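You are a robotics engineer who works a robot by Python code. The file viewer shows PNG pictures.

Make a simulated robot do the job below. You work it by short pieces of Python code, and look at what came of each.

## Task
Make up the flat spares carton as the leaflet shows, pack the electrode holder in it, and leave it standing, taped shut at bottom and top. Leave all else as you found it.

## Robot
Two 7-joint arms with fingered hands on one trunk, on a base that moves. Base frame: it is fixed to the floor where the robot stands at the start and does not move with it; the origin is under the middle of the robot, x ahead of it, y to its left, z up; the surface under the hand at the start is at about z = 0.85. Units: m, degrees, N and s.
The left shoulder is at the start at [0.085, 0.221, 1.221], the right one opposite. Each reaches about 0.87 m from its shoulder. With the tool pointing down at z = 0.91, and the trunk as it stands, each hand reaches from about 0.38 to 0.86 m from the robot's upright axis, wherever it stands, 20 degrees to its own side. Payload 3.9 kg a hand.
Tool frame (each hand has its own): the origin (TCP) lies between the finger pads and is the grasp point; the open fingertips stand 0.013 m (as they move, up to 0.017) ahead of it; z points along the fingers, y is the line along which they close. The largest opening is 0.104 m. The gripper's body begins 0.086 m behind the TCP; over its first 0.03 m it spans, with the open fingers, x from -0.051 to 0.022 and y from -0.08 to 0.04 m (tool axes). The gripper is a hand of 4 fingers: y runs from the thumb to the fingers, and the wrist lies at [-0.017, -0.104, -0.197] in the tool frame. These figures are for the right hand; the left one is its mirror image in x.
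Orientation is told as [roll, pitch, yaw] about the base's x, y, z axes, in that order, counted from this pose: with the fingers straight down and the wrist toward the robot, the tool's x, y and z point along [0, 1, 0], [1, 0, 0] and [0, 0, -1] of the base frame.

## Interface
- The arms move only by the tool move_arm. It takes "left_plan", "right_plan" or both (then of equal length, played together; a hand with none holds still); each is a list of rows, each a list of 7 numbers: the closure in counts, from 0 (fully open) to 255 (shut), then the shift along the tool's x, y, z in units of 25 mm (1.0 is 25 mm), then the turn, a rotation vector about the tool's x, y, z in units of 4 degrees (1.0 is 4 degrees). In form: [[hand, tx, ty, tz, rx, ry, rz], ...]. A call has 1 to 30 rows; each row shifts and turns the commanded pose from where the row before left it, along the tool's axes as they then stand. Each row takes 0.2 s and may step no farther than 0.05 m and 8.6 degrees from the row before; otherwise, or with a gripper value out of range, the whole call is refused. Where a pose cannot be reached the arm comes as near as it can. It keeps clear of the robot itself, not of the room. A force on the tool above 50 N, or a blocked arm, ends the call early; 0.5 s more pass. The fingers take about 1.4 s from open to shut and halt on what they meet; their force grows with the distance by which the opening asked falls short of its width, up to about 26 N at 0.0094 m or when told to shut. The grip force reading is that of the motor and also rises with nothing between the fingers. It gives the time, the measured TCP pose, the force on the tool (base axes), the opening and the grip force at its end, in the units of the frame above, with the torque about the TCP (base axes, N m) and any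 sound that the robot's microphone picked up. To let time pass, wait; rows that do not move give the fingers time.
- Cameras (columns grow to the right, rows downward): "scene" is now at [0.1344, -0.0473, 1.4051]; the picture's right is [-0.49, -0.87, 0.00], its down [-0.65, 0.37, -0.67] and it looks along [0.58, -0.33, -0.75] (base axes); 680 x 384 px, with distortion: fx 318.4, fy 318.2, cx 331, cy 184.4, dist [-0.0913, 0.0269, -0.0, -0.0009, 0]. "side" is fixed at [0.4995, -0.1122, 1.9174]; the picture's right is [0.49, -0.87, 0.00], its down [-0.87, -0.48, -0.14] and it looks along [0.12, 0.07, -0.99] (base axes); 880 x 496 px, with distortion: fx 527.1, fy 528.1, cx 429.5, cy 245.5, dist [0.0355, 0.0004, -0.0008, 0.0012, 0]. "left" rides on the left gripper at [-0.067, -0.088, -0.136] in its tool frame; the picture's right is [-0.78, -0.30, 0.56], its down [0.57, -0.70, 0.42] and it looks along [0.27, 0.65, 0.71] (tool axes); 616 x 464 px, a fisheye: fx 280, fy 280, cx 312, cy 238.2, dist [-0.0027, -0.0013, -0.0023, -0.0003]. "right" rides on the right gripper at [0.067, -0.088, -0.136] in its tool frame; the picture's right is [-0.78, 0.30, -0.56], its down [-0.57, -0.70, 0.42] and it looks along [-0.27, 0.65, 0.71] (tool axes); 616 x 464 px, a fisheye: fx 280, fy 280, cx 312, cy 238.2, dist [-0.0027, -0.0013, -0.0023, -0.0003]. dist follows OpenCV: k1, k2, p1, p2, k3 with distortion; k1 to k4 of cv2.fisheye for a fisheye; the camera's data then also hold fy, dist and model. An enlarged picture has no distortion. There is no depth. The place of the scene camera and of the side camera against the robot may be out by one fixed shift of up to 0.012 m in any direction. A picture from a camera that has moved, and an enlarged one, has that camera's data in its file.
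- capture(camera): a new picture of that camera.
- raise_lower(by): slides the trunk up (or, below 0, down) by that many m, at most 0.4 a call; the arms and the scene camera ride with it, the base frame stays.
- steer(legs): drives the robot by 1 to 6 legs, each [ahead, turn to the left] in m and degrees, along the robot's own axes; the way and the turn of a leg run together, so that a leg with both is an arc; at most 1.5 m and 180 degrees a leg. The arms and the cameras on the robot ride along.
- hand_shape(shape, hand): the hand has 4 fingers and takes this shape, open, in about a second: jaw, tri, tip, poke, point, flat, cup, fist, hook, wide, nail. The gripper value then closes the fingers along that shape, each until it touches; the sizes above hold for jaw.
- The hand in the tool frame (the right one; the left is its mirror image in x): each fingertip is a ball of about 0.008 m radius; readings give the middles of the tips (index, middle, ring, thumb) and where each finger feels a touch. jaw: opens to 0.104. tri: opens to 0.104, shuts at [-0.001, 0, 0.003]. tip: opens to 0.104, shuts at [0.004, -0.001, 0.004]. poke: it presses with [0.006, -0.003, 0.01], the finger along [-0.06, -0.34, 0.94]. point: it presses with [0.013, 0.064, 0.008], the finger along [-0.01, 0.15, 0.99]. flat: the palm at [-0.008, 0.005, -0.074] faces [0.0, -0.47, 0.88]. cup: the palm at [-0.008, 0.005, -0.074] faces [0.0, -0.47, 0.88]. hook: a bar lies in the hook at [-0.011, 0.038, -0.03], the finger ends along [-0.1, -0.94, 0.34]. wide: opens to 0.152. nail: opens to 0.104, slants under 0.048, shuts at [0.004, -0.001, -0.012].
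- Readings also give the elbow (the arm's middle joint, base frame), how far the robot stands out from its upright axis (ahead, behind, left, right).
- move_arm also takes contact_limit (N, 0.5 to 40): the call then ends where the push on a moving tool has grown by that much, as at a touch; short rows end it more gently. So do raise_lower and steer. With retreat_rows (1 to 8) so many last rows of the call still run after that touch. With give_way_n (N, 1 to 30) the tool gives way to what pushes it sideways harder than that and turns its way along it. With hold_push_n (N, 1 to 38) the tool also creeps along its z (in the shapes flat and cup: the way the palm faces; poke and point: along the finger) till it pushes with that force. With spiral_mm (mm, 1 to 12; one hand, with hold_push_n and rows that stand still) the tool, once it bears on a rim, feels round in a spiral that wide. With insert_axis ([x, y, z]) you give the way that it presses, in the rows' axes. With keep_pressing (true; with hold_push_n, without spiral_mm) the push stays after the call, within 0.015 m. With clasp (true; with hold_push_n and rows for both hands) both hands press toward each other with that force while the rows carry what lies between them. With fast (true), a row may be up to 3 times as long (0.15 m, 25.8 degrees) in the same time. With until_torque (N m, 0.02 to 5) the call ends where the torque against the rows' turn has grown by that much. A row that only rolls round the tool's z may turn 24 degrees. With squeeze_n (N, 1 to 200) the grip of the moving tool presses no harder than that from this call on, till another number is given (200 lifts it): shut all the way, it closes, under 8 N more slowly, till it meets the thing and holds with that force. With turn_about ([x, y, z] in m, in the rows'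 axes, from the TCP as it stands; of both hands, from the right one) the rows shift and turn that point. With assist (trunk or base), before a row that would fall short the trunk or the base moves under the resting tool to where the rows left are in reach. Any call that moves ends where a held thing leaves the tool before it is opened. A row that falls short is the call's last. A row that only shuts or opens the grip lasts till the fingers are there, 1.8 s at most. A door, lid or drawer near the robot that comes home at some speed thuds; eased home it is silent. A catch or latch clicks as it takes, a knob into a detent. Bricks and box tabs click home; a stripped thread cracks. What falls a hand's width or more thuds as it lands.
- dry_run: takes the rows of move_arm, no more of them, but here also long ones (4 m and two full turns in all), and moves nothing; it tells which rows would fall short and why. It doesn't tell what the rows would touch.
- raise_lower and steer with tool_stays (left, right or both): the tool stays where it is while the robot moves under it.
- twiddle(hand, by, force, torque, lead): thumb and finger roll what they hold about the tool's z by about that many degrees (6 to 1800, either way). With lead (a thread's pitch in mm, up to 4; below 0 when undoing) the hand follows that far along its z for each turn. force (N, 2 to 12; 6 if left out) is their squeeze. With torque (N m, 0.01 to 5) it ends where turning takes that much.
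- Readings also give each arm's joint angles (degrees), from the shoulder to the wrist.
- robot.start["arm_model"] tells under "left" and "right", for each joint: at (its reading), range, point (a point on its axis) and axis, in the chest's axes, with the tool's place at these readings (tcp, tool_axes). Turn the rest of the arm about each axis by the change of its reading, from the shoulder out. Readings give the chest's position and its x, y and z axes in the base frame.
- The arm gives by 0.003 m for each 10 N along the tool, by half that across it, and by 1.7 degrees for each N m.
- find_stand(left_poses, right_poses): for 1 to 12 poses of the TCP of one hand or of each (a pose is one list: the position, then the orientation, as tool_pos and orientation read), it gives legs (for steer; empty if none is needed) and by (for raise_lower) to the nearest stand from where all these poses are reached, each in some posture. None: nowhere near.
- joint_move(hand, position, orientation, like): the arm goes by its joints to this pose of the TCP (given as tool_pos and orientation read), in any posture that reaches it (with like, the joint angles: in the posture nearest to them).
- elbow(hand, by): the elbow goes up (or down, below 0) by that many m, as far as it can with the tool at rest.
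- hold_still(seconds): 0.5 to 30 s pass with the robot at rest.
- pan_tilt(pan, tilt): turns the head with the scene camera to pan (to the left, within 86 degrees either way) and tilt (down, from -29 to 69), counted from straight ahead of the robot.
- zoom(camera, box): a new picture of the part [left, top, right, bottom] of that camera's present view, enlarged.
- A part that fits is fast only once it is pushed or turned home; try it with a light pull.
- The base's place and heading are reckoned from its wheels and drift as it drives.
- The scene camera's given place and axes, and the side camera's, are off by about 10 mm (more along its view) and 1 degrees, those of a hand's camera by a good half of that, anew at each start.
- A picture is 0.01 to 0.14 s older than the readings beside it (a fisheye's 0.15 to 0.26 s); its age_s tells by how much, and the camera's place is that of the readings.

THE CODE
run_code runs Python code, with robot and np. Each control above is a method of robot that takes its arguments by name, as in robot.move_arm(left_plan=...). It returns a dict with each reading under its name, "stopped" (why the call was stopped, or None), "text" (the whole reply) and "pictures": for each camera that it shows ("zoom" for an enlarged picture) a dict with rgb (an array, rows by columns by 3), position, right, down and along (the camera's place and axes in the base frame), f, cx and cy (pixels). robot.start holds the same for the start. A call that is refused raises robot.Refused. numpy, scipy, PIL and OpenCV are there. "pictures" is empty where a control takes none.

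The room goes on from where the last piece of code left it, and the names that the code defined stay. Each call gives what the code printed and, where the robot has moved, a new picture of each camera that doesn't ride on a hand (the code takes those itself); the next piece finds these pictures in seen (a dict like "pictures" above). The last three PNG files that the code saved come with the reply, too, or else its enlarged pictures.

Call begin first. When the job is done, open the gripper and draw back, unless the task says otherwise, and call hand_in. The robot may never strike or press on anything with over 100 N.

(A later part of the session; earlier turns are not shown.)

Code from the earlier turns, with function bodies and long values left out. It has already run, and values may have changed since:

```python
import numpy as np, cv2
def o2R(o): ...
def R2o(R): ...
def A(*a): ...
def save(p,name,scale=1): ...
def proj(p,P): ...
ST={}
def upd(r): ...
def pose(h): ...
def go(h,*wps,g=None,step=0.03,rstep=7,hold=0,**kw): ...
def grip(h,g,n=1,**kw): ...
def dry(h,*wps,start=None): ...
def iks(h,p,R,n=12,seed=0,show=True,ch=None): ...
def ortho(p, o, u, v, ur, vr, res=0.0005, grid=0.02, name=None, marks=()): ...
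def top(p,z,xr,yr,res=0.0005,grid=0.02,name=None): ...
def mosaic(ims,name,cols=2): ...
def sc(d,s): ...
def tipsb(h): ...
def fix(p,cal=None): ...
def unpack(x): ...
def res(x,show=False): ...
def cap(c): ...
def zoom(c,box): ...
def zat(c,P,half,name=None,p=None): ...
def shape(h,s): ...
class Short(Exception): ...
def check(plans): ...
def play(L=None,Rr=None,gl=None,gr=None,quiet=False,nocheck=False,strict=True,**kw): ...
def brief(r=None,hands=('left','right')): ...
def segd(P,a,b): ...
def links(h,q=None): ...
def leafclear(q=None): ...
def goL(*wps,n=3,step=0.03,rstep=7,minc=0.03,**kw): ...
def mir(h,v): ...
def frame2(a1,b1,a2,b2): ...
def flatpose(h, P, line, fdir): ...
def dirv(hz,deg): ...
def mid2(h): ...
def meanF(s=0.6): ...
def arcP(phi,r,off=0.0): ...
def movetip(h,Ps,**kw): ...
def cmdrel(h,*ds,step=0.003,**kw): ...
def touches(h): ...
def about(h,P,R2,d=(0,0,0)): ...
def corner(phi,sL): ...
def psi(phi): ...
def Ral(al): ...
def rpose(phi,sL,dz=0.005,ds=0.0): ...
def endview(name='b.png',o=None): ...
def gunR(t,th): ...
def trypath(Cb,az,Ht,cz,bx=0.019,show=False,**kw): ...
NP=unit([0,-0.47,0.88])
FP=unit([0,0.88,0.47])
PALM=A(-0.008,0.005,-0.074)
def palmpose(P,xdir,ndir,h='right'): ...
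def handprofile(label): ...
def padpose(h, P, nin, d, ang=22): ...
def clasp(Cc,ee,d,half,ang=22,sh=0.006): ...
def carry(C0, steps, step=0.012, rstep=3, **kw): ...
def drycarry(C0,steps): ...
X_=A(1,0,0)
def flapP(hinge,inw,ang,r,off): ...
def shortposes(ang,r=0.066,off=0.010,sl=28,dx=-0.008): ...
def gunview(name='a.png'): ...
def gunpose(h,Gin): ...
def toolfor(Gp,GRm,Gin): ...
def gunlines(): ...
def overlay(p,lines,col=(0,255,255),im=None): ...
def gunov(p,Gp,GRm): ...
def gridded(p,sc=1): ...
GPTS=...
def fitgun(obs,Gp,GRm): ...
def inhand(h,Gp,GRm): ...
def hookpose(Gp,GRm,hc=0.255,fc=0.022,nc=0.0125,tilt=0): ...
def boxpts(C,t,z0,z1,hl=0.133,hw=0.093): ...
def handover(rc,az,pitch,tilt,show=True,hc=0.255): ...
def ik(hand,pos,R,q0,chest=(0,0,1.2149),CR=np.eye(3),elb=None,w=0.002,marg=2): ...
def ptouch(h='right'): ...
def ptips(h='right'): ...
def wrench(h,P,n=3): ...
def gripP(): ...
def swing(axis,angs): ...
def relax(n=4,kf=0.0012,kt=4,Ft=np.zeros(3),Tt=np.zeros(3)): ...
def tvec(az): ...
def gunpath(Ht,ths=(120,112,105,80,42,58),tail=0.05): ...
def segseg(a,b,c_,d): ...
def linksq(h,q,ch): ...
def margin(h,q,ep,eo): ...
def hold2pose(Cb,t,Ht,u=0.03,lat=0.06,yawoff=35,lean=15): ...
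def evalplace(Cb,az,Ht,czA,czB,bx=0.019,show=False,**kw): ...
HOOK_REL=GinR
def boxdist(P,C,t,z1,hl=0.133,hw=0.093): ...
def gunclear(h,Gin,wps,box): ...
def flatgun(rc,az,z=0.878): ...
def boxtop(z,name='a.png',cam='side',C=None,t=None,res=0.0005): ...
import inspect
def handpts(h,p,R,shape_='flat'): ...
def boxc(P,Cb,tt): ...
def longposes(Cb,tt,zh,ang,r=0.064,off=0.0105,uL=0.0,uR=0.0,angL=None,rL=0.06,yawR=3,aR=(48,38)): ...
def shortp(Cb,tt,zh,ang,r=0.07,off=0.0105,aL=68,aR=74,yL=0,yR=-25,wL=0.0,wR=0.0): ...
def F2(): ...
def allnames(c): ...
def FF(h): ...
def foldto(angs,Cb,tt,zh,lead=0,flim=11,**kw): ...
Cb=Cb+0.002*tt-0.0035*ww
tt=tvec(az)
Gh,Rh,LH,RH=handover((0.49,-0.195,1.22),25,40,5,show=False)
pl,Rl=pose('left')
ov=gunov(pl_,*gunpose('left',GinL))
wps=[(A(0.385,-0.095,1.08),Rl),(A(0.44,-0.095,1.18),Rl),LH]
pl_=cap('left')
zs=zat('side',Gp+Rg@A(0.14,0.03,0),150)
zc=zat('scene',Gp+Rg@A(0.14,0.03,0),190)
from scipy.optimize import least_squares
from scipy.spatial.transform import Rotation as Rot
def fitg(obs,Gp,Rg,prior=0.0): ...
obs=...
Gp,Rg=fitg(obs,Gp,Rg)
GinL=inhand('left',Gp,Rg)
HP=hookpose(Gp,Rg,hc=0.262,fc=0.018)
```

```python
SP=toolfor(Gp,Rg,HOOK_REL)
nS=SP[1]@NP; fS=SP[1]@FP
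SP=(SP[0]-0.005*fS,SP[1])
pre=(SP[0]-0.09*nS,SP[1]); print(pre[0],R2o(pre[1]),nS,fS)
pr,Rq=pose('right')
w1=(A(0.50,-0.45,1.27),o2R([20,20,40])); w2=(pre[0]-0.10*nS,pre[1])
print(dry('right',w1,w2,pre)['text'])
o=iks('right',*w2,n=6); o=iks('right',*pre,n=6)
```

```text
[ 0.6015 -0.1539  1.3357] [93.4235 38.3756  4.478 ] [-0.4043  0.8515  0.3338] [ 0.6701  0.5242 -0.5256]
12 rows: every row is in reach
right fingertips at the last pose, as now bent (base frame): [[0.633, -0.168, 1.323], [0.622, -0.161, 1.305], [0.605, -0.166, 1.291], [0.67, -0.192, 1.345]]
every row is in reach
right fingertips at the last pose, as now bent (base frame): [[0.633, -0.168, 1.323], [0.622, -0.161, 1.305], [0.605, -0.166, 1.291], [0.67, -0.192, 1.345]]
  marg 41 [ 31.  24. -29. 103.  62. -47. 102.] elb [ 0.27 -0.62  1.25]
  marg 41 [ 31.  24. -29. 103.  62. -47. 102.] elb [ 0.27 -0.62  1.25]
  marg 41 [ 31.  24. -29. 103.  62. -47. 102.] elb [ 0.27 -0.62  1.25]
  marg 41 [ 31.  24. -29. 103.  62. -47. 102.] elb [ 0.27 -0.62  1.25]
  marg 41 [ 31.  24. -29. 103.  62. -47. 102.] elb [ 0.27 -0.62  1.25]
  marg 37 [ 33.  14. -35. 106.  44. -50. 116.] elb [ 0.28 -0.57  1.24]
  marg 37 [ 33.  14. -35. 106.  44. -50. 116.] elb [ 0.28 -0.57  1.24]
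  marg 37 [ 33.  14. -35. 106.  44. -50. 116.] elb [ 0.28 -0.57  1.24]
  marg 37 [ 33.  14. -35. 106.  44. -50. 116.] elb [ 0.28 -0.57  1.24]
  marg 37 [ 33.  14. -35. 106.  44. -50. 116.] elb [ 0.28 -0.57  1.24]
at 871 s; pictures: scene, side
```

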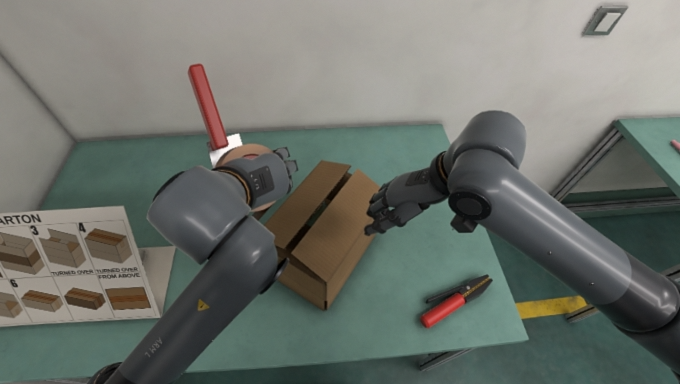

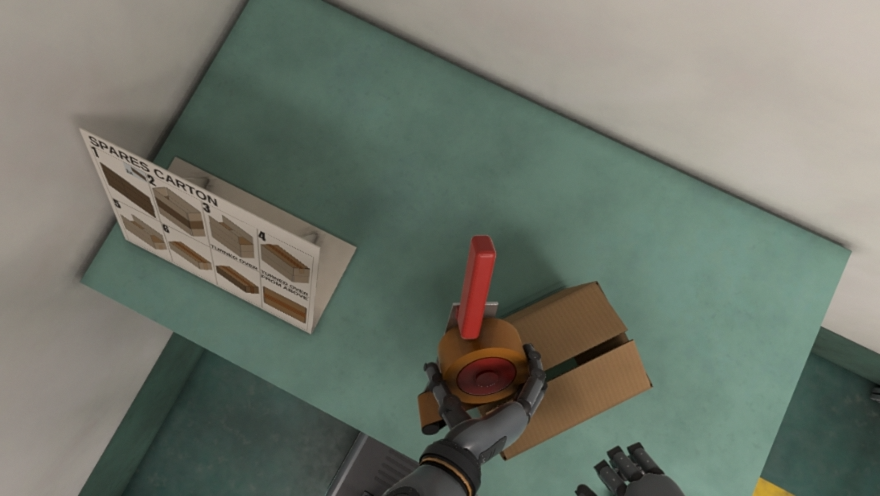

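```python
try: go('right',w1,w2,pre,g=0)
except Short as e: print('short',e)
pr_=cap('right'); save(gunov(pr_,Gp,Rg),'a.png')
```

```text
t=876.0 stopped=None
 right p=[0.6011, -0.153, 1.3374] o=[93.4, 38.4, 4.5] F=[0.0, 0.1, -0.3] T=[-0.03, 0.0, 0.0] gap=0.0399 gf=0.1 q=[31.8, 12.7, -34.2, 106.2, 43.2, -50.7, 114.9] elb=[0.2708, -0.5615, 1.2362]
  | left_touch: [[-0.0116, 0.0508, -0.0207], [0.0109, 0.0551, 0.004], [0.0323, 0.0502, 0.0006], [-0.002, -0.0499, -0.0221]]
at 876 s; pictures: scene, side, a.png
```

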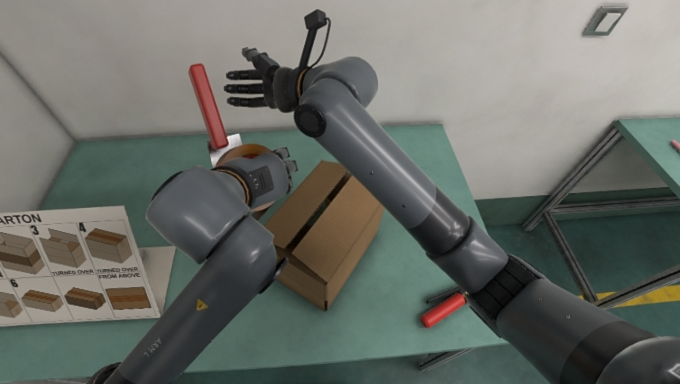

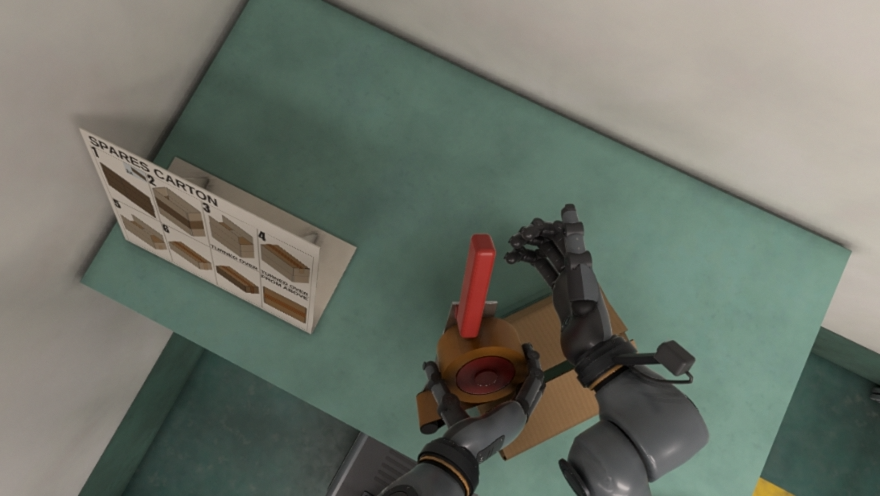

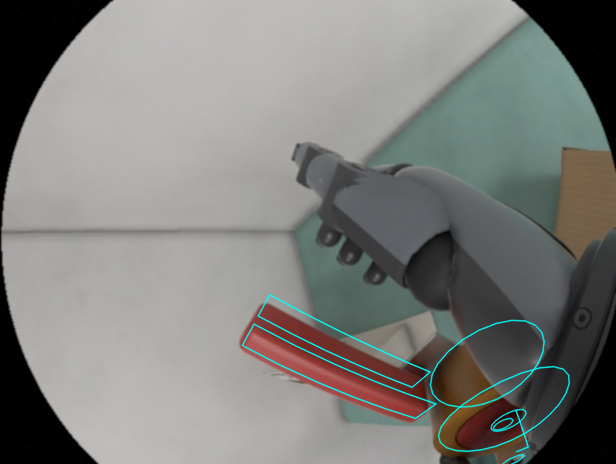

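```python
Gp,Rg=gunpose('left',GinL)
SP=toolfor(Gp,Rg,HOOK_REL); nS=SP[1]@NP; fS=SP[1]@FP; SP=(SP[0]-0.005*fS,SP[1])
go('right',(SP[0]-0.025*nS,SP[1]),step=0.012,contact_limit=3,quiet=True); print(ST['stopped'],(pose('right')[0]-SP[0])@nS)
if not ST['stopped']:
    go('right',(SP[0]+0.004*nS,SP[1]),step=0.003,contact_limit=2.5,quiet=True); print(ST['stopped'],(pose('right')[0]-SP[0])@nS)
brief()
pr_=cap('right'); save(gunov(pr_,Gp,Rg),'a.png')
```

```text
None -0.02640949379886056
t=881.7 stopped=stopped in row 10 (right hand): the force on the tool changed by as much as was asked; the commanded pose now lies on the row's line, as far along as the tool got
 right p=[0.566, -0.0789, 1.3632] o=[92.9, 38.5, 4.2] F=[0.1, -1.1, -0.2] T=[-0.01, -0.05, 0.01] gap=0.0398 gf=0.1 q=[40.9, 11.7, -45.8, 105.2, 32.1, -48.2, 134.0] elb=[0.3066, -0.5425, 1.2619]
  | left_touch: [[-0.0109, 0.0501, -0.0214], [0.0105, 0.0547, 0.0045], [0.0316, 0.0489, 0.0007], [-0.0032, -0.0496, -0.0223]]
  | right_touch: [-, -, [-0.0353, 0.032, -0.0623], -]
stopped in row 10 (right hand): the force on the tool changed by as much as was asked; the commanded pose now lies on the row's line, as far along as the tool got -0.002977286489666051
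t=881.7 stopped=stopped in row 10 (right hand): the force on the tool changed by as much as was asked; the commanded pose now lies on the row's line, as far along as the tool got
 left p=[0.4758, -0.2015, 1.2241] o=[48.2, 9.3, -59.7] F=[-0.4, 0.6, -4.4] T=[-0.1, -0.03, 0.1] gap=0.097 gf=26.1 q=[-0.3, 19.4, -42.8, 139.7, -16.1, -83.9, -35.2] elb=[0.1025, -0.0138, 1.1868]
 right p=[0.566, -0.0789, 1.3632] o=[92.9, 38.5, 4.2] F=[0.1, -1.1, -0.2] T=[-0.01, -0.05, 0.01] gap=0.0398 gf=0.1 q=[40.9, 11.7, -45.8, 105.2, 32.1, -48.2, 134.0] elb=[0.3066, -0.5425, 1.2619]
  | left_touch: [[-0.0109, 0.0501, -0.0214], [0.0105, 0.0547, 0.0045], [0.0316, 0.0489, 0.0007], [-0.0032, -0.0496, -0.0223]]
  | right_touch: [-, -, [-0.0353, 0.032, -0.0623], -]
at 882 s; pictures: scene, side, a.png
```

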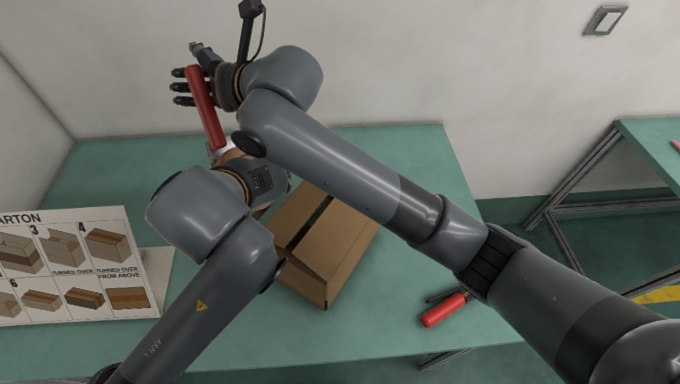

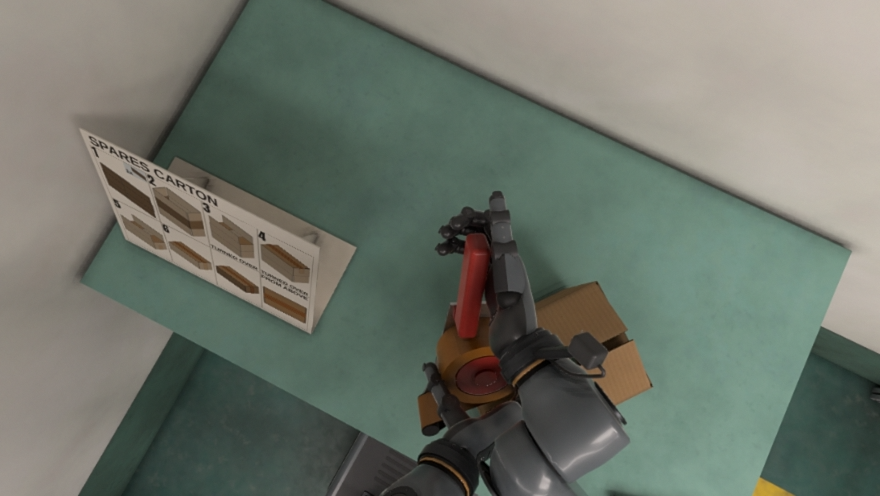

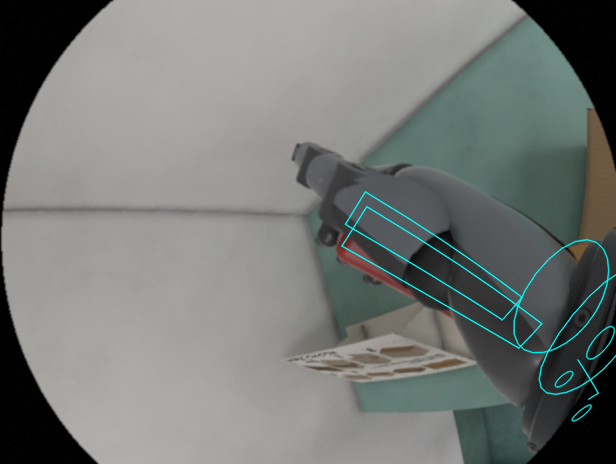

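```python
grip('right',255,3,squeeze_n=200,quiet=True)
print(ptips(),ptouch())
relax(3)
print(ptips(),ptouch())
brief()
```

```text
t=882.8 stopped=None
 right p=[0.5665, -0.0792, 1.3629] o=[92.8, 38.5, 4.2] F=[2.4, -1.2, -0.7] T=[-0.08, -0.08, 0.19] gap=0.0266 gf=24.9 q=[41.0, 11.8, -45.8, 105.1, 32.3, -48.1, 133.8] elb=[0.3063, -0.5452, 1.2609]
  | left_mean force: [-1.07, 0.32, -3.97]
  | left_touch: [[-0.0115, 0.0518, -0.021], [0.0108, 0.055, 0.0038], [0.0321, 0.0502, 0.0012], [-0.0026, -0.049, -0.0222]]
  | right_mean force: [1.36, -0.34, 0.08]
  | right_touch: [[0.0109, 0.0244, -0.0291], [-0.0127, 0.0336, -0.0557], [-0.0354, 0.0312, -0.0634], [0.024, 0.0039, -0.0616]]
[[0.017, 0.036, 0.038], [-0.003, 0.028, 0.036], [-0.025, 0.043, 0.038], [0.058, 0.053, 0.009]] [[0.019, 0.038, 0.03], [-0.005, 0.034, 0.003], [-0.027, 0.028, -0.003], [0.032, 0.005, 0.011]]
F [ 2.   1.9 -1.2] T [ 0.05 -0.06  0.02] [[0.018, 0.031, 0.03], [-0.002, 0.018, 0.026], [-0.027, 0.024, -0.002], [0.033, 0.0, 0.011]]
F [ 1.4  1.8 -0. ] T [ 0.09  0.17 -0.11] [[0.017, 0.015, 0.029], [-0.002, 0.012, 0.026], [-0.025, 0.02, -0.003], [0.032, -0.004, 0.011]]
F [0.6 1.1 0.6] T [ 0.16  0.36 -0.19] [[0.017, 0.014, 0.029], [-0.002, 0.009, 0.025], [-0.021, 0.009, 0.02], [0.033, -0.007, 0.011]]
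[[0.016, 0.012, 0.035], [-0.004, 0.008, 0.03], [-0.022, 0.009, 0.024], [0.058, 0.051, 0.008]] [[0.017, 0.012, 0.029], [-0.003, 0.008, 0.024], [-0.021, 0.009, 0.019], [0.032, -0.006, 0.011]]
t=888.5 stopped=None
 left p=[0.4692, -0.209, 1.2278] o=[47.2, 7.3, -59.8] F=[0.0, -0.5, -1.5] T=[0.14, -0.24, -0.01] gap=0.0954 gf=25.8 q=[-1.0, 18.6, -43.7, 140.6, -16.8, -83.5, -33.9] elb=[0.0997, -0.0146, 1.1854]
 right p=[0.5672, -0.0786, 1.3647] o=[93.5, 38.5, 4.6] F=[0.2, 0.3, 0.1] T=[0.25, 0.04, -0.07] gap=0.0072 gf=17.8 q=[40.6, 11.6, -45.8, 105.2, 32.0, -47.8, 134.0] elb=[0.3051, -0.5413, 1.2573]
  | left_touch: [[-0.0104, 0.0522, -0.0198], [0.0109, 0.0544, 0.0045], [0.0318, 0.0514, 0.001], [-0.0019, -0.049, -0.0218]]
  | right_touch: [[0.0088, 0.0016, -0.0425], [-0.0105, 0.0005, -0.049], [-0.029, 0.0038, -0.0529], [0.0242, -0.0054, -0.0675]]
at 889 s; pictures: scene, side
```

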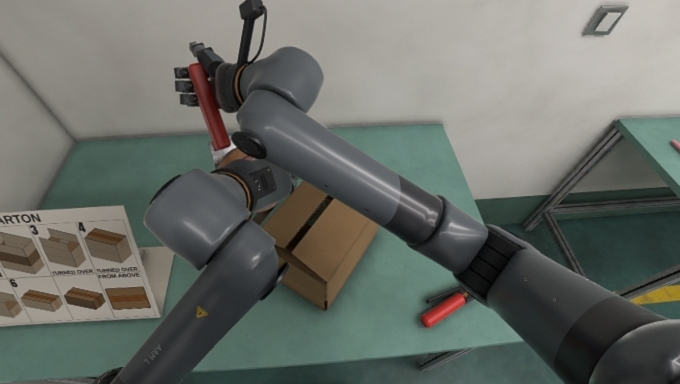

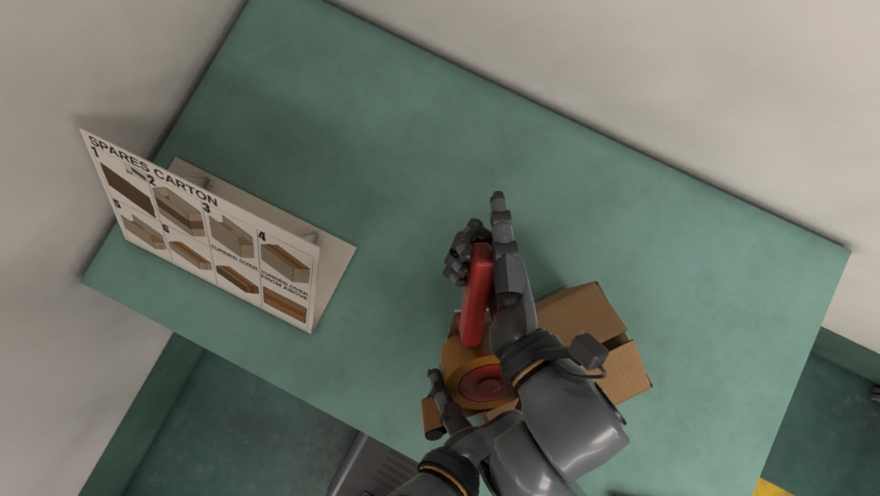

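```python
import dis,io
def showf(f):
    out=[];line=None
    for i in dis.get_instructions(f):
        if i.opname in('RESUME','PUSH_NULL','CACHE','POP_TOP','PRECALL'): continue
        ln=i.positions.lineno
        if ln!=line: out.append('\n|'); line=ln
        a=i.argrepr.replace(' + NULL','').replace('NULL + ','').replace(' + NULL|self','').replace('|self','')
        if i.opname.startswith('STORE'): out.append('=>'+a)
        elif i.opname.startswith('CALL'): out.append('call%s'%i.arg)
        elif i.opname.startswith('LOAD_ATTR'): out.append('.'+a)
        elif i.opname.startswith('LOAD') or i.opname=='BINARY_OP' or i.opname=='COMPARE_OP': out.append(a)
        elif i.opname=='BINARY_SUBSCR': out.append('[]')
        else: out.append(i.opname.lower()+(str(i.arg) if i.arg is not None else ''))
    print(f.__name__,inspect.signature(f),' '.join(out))
for f_ in (swing,relax,gripP,wrench,play,cmdrel,hold2pose,evalplace): showf(f_)
```

```text
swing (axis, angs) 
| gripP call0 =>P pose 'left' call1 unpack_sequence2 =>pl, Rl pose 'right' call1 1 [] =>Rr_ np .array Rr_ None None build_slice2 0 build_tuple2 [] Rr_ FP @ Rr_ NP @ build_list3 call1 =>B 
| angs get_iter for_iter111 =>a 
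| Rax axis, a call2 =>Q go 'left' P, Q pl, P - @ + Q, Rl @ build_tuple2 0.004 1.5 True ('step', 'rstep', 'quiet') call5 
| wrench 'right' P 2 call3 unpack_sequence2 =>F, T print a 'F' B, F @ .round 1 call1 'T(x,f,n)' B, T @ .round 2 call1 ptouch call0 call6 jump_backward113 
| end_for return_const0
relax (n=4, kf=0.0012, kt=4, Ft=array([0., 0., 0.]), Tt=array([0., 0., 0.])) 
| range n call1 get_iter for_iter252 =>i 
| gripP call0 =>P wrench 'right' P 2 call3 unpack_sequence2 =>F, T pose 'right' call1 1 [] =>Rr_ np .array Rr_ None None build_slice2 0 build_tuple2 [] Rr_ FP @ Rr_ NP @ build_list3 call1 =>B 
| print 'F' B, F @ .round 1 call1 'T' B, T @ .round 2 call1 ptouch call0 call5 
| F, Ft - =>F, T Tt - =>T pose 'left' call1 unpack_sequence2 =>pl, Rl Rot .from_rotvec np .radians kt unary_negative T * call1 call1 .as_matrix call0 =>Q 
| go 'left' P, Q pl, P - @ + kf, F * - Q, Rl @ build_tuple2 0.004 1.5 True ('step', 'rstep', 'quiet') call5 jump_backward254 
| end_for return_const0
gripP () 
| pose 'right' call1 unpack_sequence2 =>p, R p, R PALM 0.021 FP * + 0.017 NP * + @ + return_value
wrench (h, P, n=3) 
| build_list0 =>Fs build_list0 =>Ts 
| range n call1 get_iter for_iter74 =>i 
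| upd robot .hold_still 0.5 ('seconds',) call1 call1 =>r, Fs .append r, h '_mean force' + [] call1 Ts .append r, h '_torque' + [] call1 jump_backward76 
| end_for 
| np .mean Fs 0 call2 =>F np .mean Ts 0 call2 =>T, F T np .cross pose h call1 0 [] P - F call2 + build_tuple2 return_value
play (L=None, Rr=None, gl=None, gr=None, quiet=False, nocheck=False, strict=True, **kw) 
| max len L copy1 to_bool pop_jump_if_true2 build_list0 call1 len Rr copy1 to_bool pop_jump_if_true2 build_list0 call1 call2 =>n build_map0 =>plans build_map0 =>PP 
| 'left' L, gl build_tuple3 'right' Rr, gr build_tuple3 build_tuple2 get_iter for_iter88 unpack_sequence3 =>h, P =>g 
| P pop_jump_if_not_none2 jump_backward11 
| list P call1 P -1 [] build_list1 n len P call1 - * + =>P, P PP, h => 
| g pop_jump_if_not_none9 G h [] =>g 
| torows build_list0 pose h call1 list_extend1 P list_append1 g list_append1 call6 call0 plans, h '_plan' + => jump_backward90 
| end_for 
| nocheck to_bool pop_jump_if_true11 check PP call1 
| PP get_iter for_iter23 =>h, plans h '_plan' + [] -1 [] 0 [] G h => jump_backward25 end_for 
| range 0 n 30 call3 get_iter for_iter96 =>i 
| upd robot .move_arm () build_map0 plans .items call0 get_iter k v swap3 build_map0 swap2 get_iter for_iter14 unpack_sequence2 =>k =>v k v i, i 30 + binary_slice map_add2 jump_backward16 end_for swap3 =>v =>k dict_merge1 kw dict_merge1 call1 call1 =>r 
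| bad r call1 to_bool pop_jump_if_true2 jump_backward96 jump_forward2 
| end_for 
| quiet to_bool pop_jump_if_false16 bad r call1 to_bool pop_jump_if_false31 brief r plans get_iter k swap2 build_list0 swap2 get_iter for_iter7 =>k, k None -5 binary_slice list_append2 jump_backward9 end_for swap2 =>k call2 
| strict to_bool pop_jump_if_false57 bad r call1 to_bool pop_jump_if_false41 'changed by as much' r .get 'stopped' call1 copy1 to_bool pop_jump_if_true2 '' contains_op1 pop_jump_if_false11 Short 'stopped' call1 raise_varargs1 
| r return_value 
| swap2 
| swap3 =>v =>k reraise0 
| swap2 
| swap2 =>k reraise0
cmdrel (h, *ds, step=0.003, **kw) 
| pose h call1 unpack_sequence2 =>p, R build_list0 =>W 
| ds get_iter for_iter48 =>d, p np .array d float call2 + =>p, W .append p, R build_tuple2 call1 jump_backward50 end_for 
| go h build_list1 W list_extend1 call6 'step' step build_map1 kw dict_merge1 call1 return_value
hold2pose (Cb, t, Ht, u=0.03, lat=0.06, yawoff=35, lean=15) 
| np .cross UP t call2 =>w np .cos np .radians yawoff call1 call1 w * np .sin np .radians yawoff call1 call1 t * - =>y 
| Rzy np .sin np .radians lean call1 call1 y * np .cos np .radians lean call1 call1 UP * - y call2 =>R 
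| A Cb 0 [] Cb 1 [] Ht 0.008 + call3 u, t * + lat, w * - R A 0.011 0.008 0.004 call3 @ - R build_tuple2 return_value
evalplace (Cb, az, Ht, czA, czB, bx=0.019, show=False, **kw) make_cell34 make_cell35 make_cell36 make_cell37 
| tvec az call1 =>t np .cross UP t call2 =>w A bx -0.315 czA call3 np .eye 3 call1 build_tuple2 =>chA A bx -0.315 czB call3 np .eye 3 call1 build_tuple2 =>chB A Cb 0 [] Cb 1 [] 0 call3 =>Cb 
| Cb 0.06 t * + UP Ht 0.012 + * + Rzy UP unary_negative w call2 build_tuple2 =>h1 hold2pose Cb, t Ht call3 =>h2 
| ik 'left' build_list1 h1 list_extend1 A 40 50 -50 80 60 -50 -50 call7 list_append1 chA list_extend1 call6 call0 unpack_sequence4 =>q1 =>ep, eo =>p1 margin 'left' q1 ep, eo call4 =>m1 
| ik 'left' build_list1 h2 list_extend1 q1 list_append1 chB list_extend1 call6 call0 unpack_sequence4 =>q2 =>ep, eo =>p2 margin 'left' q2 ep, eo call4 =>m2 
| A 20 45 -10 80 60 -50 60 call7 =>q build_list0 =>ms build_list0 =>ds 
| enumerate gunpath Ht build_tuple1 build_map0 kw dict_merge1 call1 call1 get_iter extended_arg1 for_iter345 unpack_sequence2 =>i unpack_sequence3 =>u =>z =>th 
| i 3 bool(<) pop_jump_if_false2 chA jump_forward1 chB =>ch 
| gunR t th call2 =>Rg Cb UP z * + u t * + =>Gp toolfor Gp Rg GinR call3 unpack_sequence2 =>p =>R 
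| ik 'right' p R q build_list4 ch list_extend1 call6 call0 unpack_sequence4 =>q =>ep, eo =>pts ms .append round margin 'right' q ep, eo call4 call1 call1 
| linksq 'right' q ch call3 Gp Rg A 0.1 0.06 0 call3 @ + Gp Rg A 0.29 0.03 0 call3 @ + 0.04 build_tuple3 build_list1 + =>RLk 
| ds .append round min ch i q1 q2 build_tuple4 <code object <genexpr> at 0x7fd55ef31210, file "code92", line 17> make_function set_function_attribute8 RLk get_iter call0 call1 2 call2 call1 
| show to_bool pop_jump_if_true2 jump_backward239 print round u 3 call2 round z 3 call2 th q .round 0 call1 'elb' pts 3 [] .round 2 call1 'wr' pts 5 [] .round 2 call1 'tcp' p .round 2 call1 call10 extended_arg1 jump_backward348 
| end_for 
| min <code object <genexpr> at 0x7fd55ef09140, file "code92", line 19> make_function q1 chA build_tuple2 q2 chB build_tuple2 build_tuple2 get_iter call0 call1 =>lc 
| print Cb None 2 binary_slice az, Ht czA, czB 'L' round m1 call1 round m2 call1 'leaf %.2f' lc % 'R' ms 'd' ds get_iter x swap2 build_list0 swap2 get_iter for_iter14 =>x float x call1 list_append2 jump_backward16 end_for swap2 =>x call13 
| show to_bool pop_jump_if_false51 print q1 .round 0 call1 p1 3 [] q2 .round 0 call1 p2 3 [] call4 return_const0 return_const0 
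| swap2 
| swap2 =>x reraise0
at 889 s; pictures: none, as the robot has not moved
```

```python
Rq=pose('right')[1]
swing(Rq[:,0],[6,-6,0])
print(ptips())
swing(Rq@NP,[4,-4,0])
print(ptips(),ST['right_gripper_force'])
```

```text
6 F [ 1.1  0.8 -0.7] T(x,f,n) [ 0.45  0.38 -0.3 ] [[0.017, 0.01, 0.03], [-0.001, 0.006, 0.024], [-0.022, 0.007, 0.019], [0.033, -0.007, 0.01]]
-6 F [0.4 2.3 2. ] T(x,f,n) [-0.12  0.19 -0.07] [[0.017, 0.008, 0.028], [-0.002, 0.005, 0.023], [-0.021, 0.005, 0.019], [0.032, -0.006, 0.01]]
0 F [1.9 3.5 1.5] T(x,f,n) [ 0.23  0.2  -0.2 ] [[0.017, 0.008, 0.028], [-0.002, 0.002, 0.023], [-0.022, 0.004, 0.018], [0.031, -0.008, 0.01]]
[[0.017, 0.008, 0.033], [-0.003, 0.004, 0.029], [-0.022, 0.005, 0.023], [0.059, 0.053, 0.009]]
4 F [2.4 2.3 1.3] T(x,f,n) [0.1  0.15 0.35] [[0.017, 0.008, 0.029], [-0.002, 0.004, 0.024], [-0.021, 0.003, 0.018], [0.031, -0.008, 0.009]]
-4 F [0.6 2.4 1.4] T(x,f,n) [ 0.3   0.28 -0.56] [[0.017, 0.005, 0.028], [-0.002, 0.003, 0.024], [-0.021, 0.003, 0.019], [0.03, -0.011, 0.009]]
0 F [1.3 2.1 0.6] T(x,f,n) [ 0.18  0.16 -0.  ] [[0.018, 0.004, 0.028], [-0.002, 0.002, 0.024], [-0.021, 0.003, 0.019], [0.03, -0.01, 0.008]]
[[0.015, 0.005, 0.032], [-0.003, 0.003, 0.029], [-0.022, 0.004, 0.023], [0.059, 0.053, 0.007]] 25.9
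at 903 s; pictures: scene, side
```

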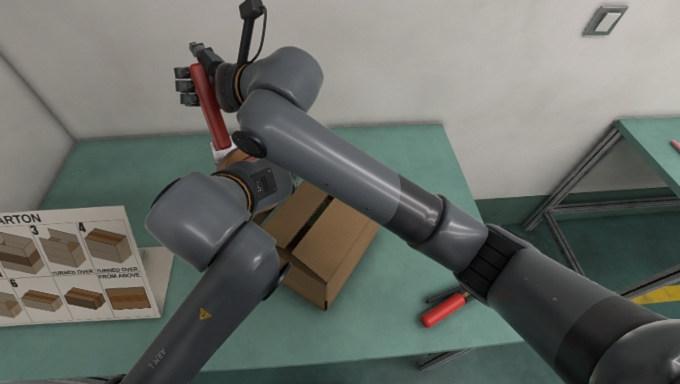

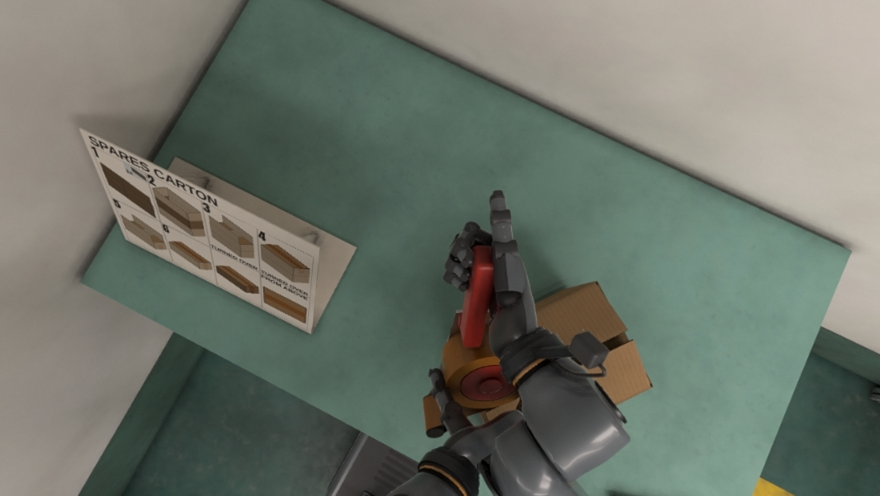

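```python
def hcoords(Gin):
    B=np.array([X_,FP,NP]); 
    return [ (B@(Gin[0]+Gin[1]@A(h_,0.031,0)-PALM)).round(4).tolist() for h_ in (0.294,0.22)], (B@Gin[1]).round(2).tolist()
print('ref',hcoords(HOOK_REL))
print('now',hcoords(inhand('right',*gunpose('left',GinL))))
relax(2)
Rq=pose('right')[1]
swing(Rq[:,0],[6,-6,0]); swing(Rq@FP,[4,-4,0])
relax(2)
print(ptips(),ST['right_gripper_force'])
print('now',hcoords(inhand('right',*gunpose('left',GinL))))
```

```text
ref ([[0.0259, 0.017, 0.0121], [-0.0454, 0.004, -0.0027]], [[0.96, 0.21, -0.16], [0.18, -0.03, 0.98], [0.2, -0.98, -0.07]])
now ([[0.0231, 0.0153, 0.016], [-0.0476, 0.0016, -0.0011]], [[0.96, 0.25, -0.16], [0.19, -0.07, 0.98], [0.23, -0.97, -0.11]])
F [0.9 2.1 0.8] T [ 0.18  0.11 -0.03] [[0.017, 0.005, 0.028], [-0.002, 0.003, 0.024], [-0.02, 0.002, 0.019], [0.03, -0.01, 0.009]]
F [-0.5 -0.6 -0.2] T [ 0.15  0.08 -0.02] [[0.017, 0.005, 0.028], [-0.001, 0.003, 0.024], [-0.021, 0.002, 0.018], [0.03, -0.01, 0.008]]
6 F [ 0.9  0.8 -1.2] T(x,f,n) [ 0.43  0.07 -0.1 ] [[0.017, 0.002, 0.029], [-0.001, 0.001, 0.024], [-0.021, 0.002, 0.018], [0.029, -0.012, 0.009]]
-6 F [1.1 1.5 1.3] T(x,f,n) [-0.19 -0.07  0.09] [[0.016, 0.005, 0.027], [-0.002, 0.003, 0.024], [-0.021, 0.001, 0.019], [0.031, -0.007, 0.009]]
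0 F [0.3 1.  0.8] T(x,f,n) [ 0.07  0.05 -0.11] [[0.016, 0.003, 0.027], [-0.002, 0.001, 0.023], [-0.021, 0.001, 0.018], [0.029, -0.01, 0.008]]
4 F [-1.   1.1  4.2] T(x,f,n) [ 0.14  0.8  -0.16] [[0.016, 0.003, 0.028], [-0.003, 0.001, 0.022], [-0.021, 0.0, 0.019], [0.03, -0.01, 0.009]]
-4 F [ 1.4  1.1 -1.5] T(x,f,n) [ 0.07 -0.76 -0.09] [[0.016, 0.002, 0.028], [-0.002, 0.001, 0.024], [-0.021, -0.001, 0.018], [0.03, -0.01, 0.009]]
0 F [0.2 0.4 0.1] T(x,f,n) [ 0.07 -0.12 -0.27] [[0.015, 0.003, 0.028], [-0.002, 0.001, 0.023], [-0.021, -0.001, 0.018], [0.03, -0.009, 0.01]]
F [ 0.2  0.6 -0.3] T [ 0.02 -0.13 -0.25] [[0.016, 0.003, 0.029], [-0.002, 0.001, 0.023], [-0.022, -0.0, 0.017], [0.029, -0.009, 0.009]]
F [-0.2  0.4  0.9] T [ 0.06  0.01 -0.01] [[0.016, 0.003, 0.027], [-0.002, 0.001, 0.024], [-0.021, 0.001, 0.019], [0.031, -0.009, 0.009]]
[[0.015, 0.003, 0.032], [-0.003, 0.002, 0.029], [-0.022, -0.0, 0.023], [0.059, 0.053, 0.007]] 18.5
now ([[0.0227, 0.0152, 0.0156], [-0.0475, -0.0003, -0.002]], [[0.95, 0.26, -0.18], [0.21, -0.09, 0.97], [0.24, -0.96, -0.14]])
at 924 s; pictures: scene, side
```

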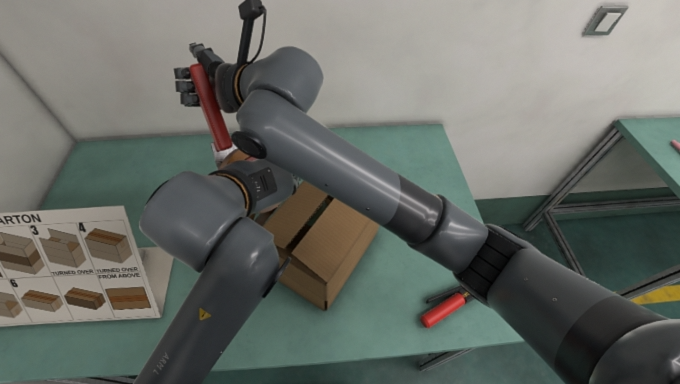

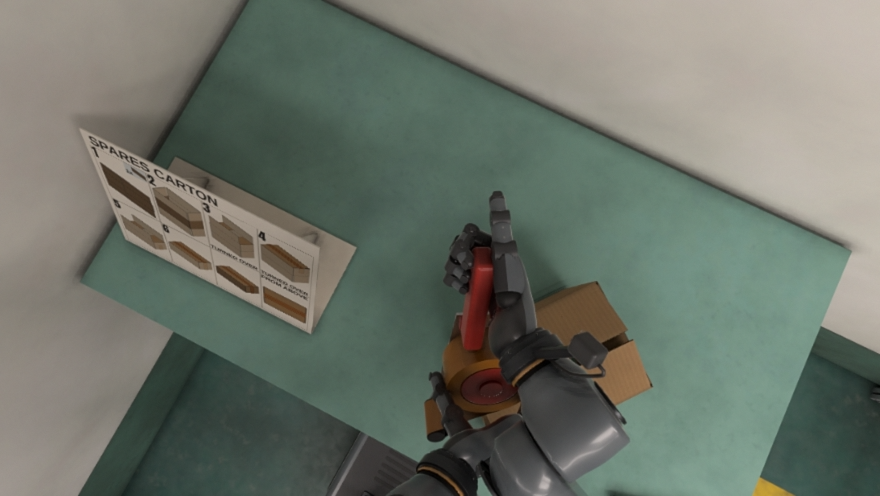

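```python
Gp,Rg=gunpose('left',GinL)
com=Gp+Rg@A(0.10,0.054,0)
Ft=A(0,0,-4.0); Tt=np.cross(com-gripP(),Ft); print(Tt,np.linalg.norm(Tt))
for k in range(3):
    relax(2,Ft=Ft,Tt=Tt)
    print('now',hcoords(inhand('right',*gunpose('left',GinL))))
print('left',wrench('left',com,2),'right',wrench('right',com,2))
```

```text
[ 0.3342 -0.4052  0.    ] 0.5251949313132425
F [-0.3 -0.7  0.5] T [ 0.09 -0.    0.01] [[0.015, 0.003, 0.028], [-0.002, 0.001, 0.024], [-0.02, -0.0, 0.019], [0.03, -0.01, 0.009]]
F [-2.  -1.1 -1.1] T [ 0.32  0.12 -0.58] [[0.016, 0.003, 0.029], [-0.002, 0.001, 0.023], [-0.021, -0.0, 0.019], [0.029, -0.011, 0.009]]
now ([[0.0202, 0.0202, 0.0174], [-0.0498, 0.0052, -0.0012]], [[0.95, 0.27, -0.17], [0.2, -0.1, 0.97], [0.25, -0.96, -0.15]])
F [-2.9 -0.8 -1.4] T [ 0.34 -0.02 -0.67] [[0.016, 0.002, 0.028], [-0.003, 0.001, 0.023], [-0.021, -0.0, 0.018], [0.029, -0.011, 0.009]]
F [-2.  -0.3 -0.7] T [ 0.35  0.   -0.65] [[0.016, 0.002, 0.028], [-0.002, 0.002, 0.023], [-0.022, -0.0, 0.019], [0.029, -0.011, 0.009]]
now ([[0.0178, 0.0257, 0.0168], [-0.0521, 0.0089, -0.0011]], [[0.94, 0.27, -0.19], [0.23, -0.11, 0.97], [0.24, -0.96, -0.16]])
F [-2.7  0.2 -0.3] T [ 0.32 -0.04 -0.69] [[0.017, 0.002, 0.027], [-0.002, 0.0, 0.023], [-0.021, -0.0, 0.018], [0.029, -0.011, 0.009]]
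F [-2.9 -0.3 -1.3] T [ 0.32 -0.01 -0.66] [[0.016, 0.003, 0.028], [-0.002, 0.001, 0.023], [-0.021, -0.0, 0.019], [0.029, -0.011, 0.009]]
now ([[0.016, 0.03, 0.0134], [-0.0535, 0.0112, -0.0038]], [[0.94, 0.27, -0.22], [0.25, -0.11, 0.96], [0.23, -0.96, -0.17]])
left (array([ 0.32 , -0.63 ,  3.035]), array([ 0.4386, -0.0816, -0.0846])) right (array([ 0.09 ,  0.455, -1.175]), array([ 0.3288, -0.3821,  0.056 ]))
at 936 s; pictures: scene, side
```

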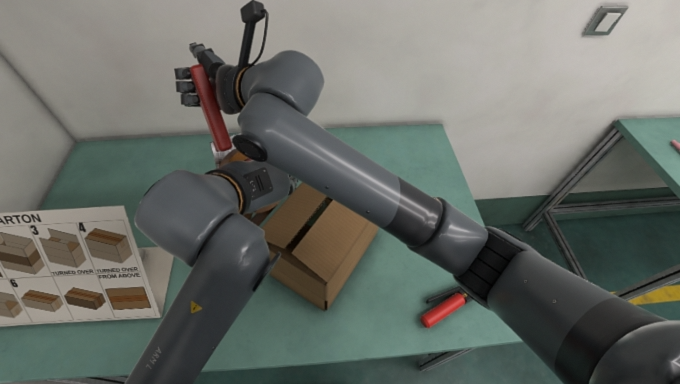

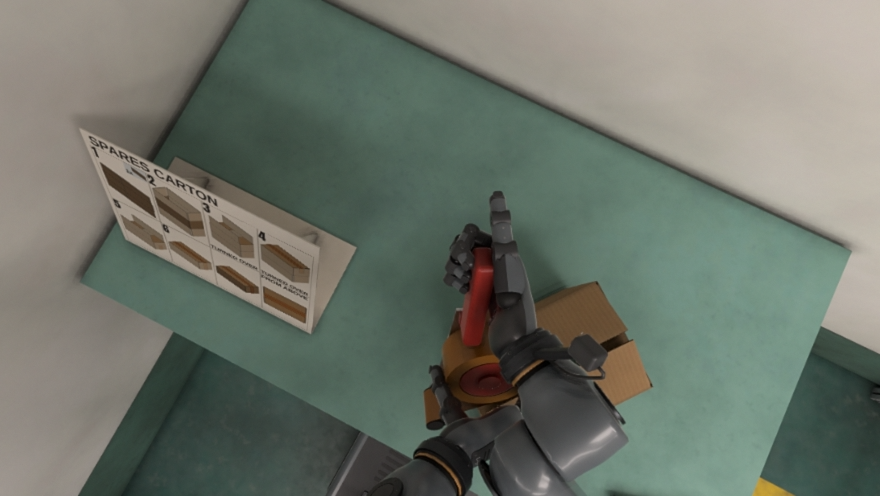

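```python
upd(robot.hold_still(seconds=1)); brief()
Gp,Rg=gunpose('left',GinL)
pl_=cap('left'); pr_=cap('right')
zc=zat('scene',Gp+Rg@A(0.10,0.03,0),130); zs=zat('side',Gp+Rg@A(0.10,0.03,0),130)
mosaic([gunov(pl_,Gp,Rg),pr_['rgb']],'a.png'); save(zc,'b.png'); save(zs,'c.png')
print(links('left')); print(links('right')); print(Gp)
```

```text
t=936.7 stopped=None
 left p=[0.4718, -0.2103, 1.2188] o=[44.5, 4.5, -61.7] F=[0.1, -0.8, 2.6] T=[0.43, -0.06, -0.14] gap=0.0959 gf=26.0 q=[-6.1, 13.2, -39.9, 140.5, -13.7, -79.2, -40.3] elb=[0.0772, -0.0427, 1.1761]
 right p=[0.5662, -0.0792, 1.3648] o=[94.2, 37.7, 5.0] F=[1.0, 1.2, -1.0] T=[0.58, -0.52, 0.04] gap=0.0016 gf=26.2 q=[40.1, 11.6, -46.0, 105.0, 31.6, -46.4, 133.4] elb=[0.3022, -0.5473, 1.2616]
  | left_mean force: [-0.04, -0.71, 2.88]
  | left_touch: [[-0.0103, 0.051, -0.0145], [0.0107, 0.0541, 0.0042], [0.0318, 0.0509, 0.0007], [-0.0003, -0.049, -0.0219]]
  | right_mean force: [0.16, 0.64, -1.1]
  | right_touch: [[0.0081, -0.0064, -0.0479], [-0.0095, -0.0053, -0.0531], [-0.0291, -0.0035, -0.0586], [0.0209, -0.0096, -0.0707]]
[(array([ 0.0848, -0.0882,  1.4642]), array([ 0.0767, -0.0406,  1.1776]), 0.07), (array([ 0.0767, -0.0406,  1.1776]), array([ 0.3175, -0.1883,  1.378 ]), 0.065), (array([ 0.3175, -0.1883,  1.378 ]), array([ 0.4252, -0.2419,  1.2896]), 0.06), (array([ 0.3062, -0.2043,  1.2753]), array([ 0.3318, -0.2021,  1.3033]), 0.025)]
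[(array([ 0.1021, -0.5327,  1.4688]), array([ 0.302 , -0.5453,  1.258 ]), 0.07), (array([ 0.302 , -0.5453,  1.258 ]), array([ 0.4818, -0.2818,  1.4028]), 0.065), (array([ 0.4818, -0.2818,  1.4028]), array([ 0.5637, -0.1685,  1.3504]), 0.06), (array([ 0.5436, -0.2219,  1.4623]), array([ 0.5274, -0.2246,  1.428 ]), 0.025)]
[ 0.3855 -0.1904  1.1507]
at 937 s; pictures: scene, side, a.png, b.png, c.png
```

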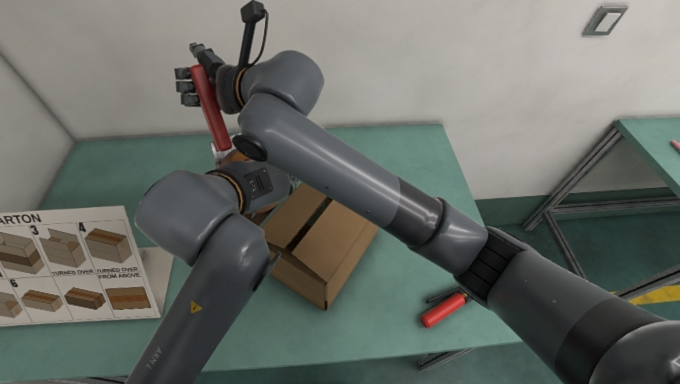

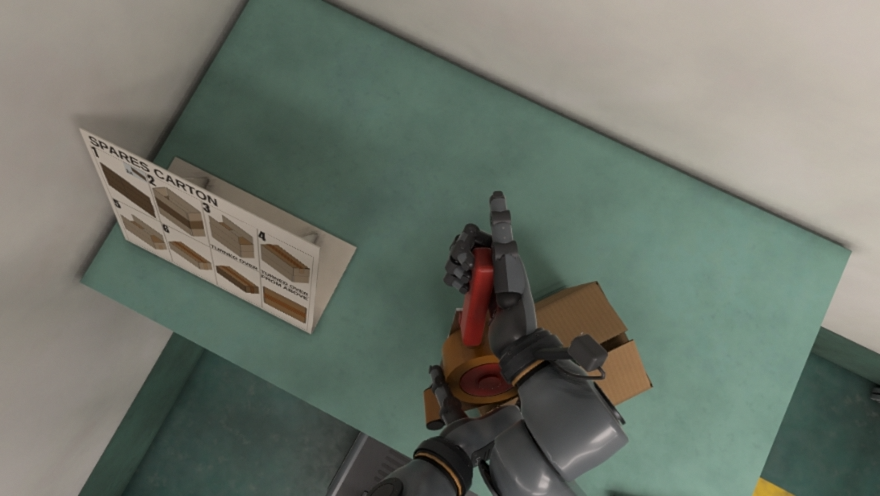

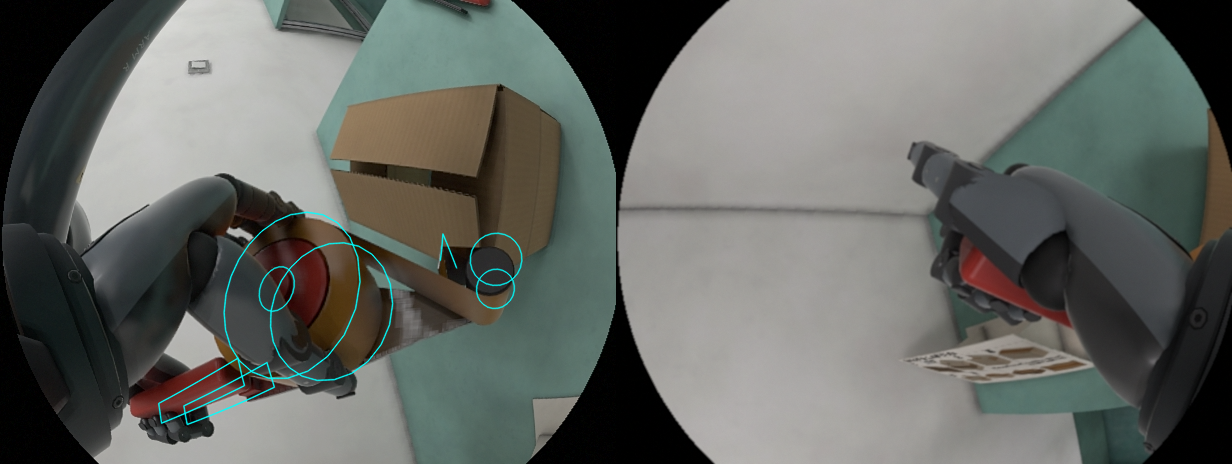

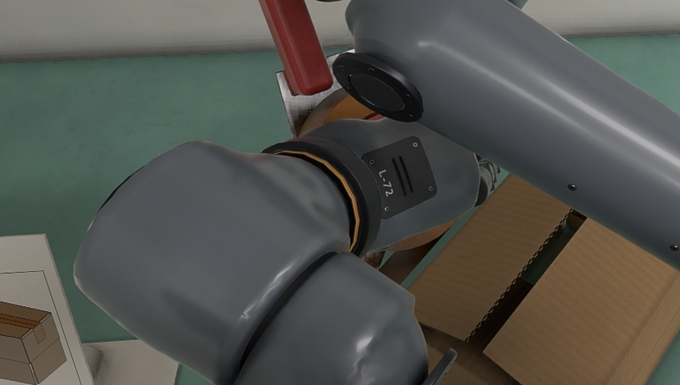

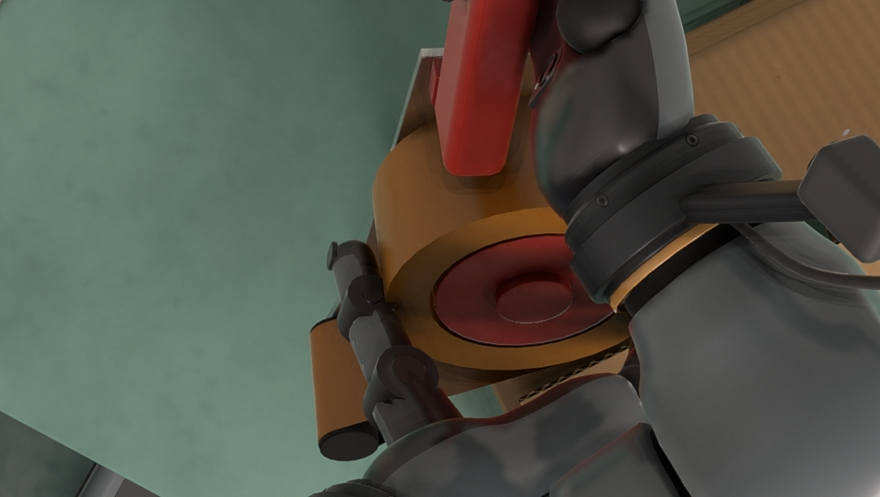

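```python
def relaxL(n=3,kf=0.0008,kt=5):
    for i in range(n):
        pl,Rl=pose('left'); F,T_=wrench('left',pl,2)
        print('L F',F.round(1),'T',T_.round(2),'| R F',np.round(ST['right_mean force'],1),'T',ST['right_torque'])
        Q=Rot.from_rotvec(np.radians(kt*T_)).as_matrix()
        go('left',(pl+kf*F,Q@Rl),step=0.004,rstep=1.5,quiet=True)
relaxL(4)
print(ptouch())
```

```text
L F [ 0.  -0.8  3.5] T [ 0.42 -0.06 -0.1 ] | R F [-0.1  0.4 -1.2] T [0.52, -0.54, 0.03]
L F [-1.1 -0.1  0.6] T [ 0.09 -0.12 -0.01] | R F [0.8 0.2 0.1] T [0.45, -0.4, 0.1]
L F [0.7 0.8 1.5] T [-0.08 -0.12  0.01] | R F [-0.2 -0.9 -0.4] T [0.62, -0.28, 0.01]
L F [-0.4 -0.3 -0.6] T [-0.02 -0.06  0.02] | R F [ 0.6  0.6 -0.4] T [0.43, -0.27, 0.06]
[[0.017, 0.002, 0.028], [-0.001, 0.001, 0.023], [-0.021, -0.0, 0.018], [0.029, -0.01, 0.009]]
at 943 s; pictures: scene, side
```

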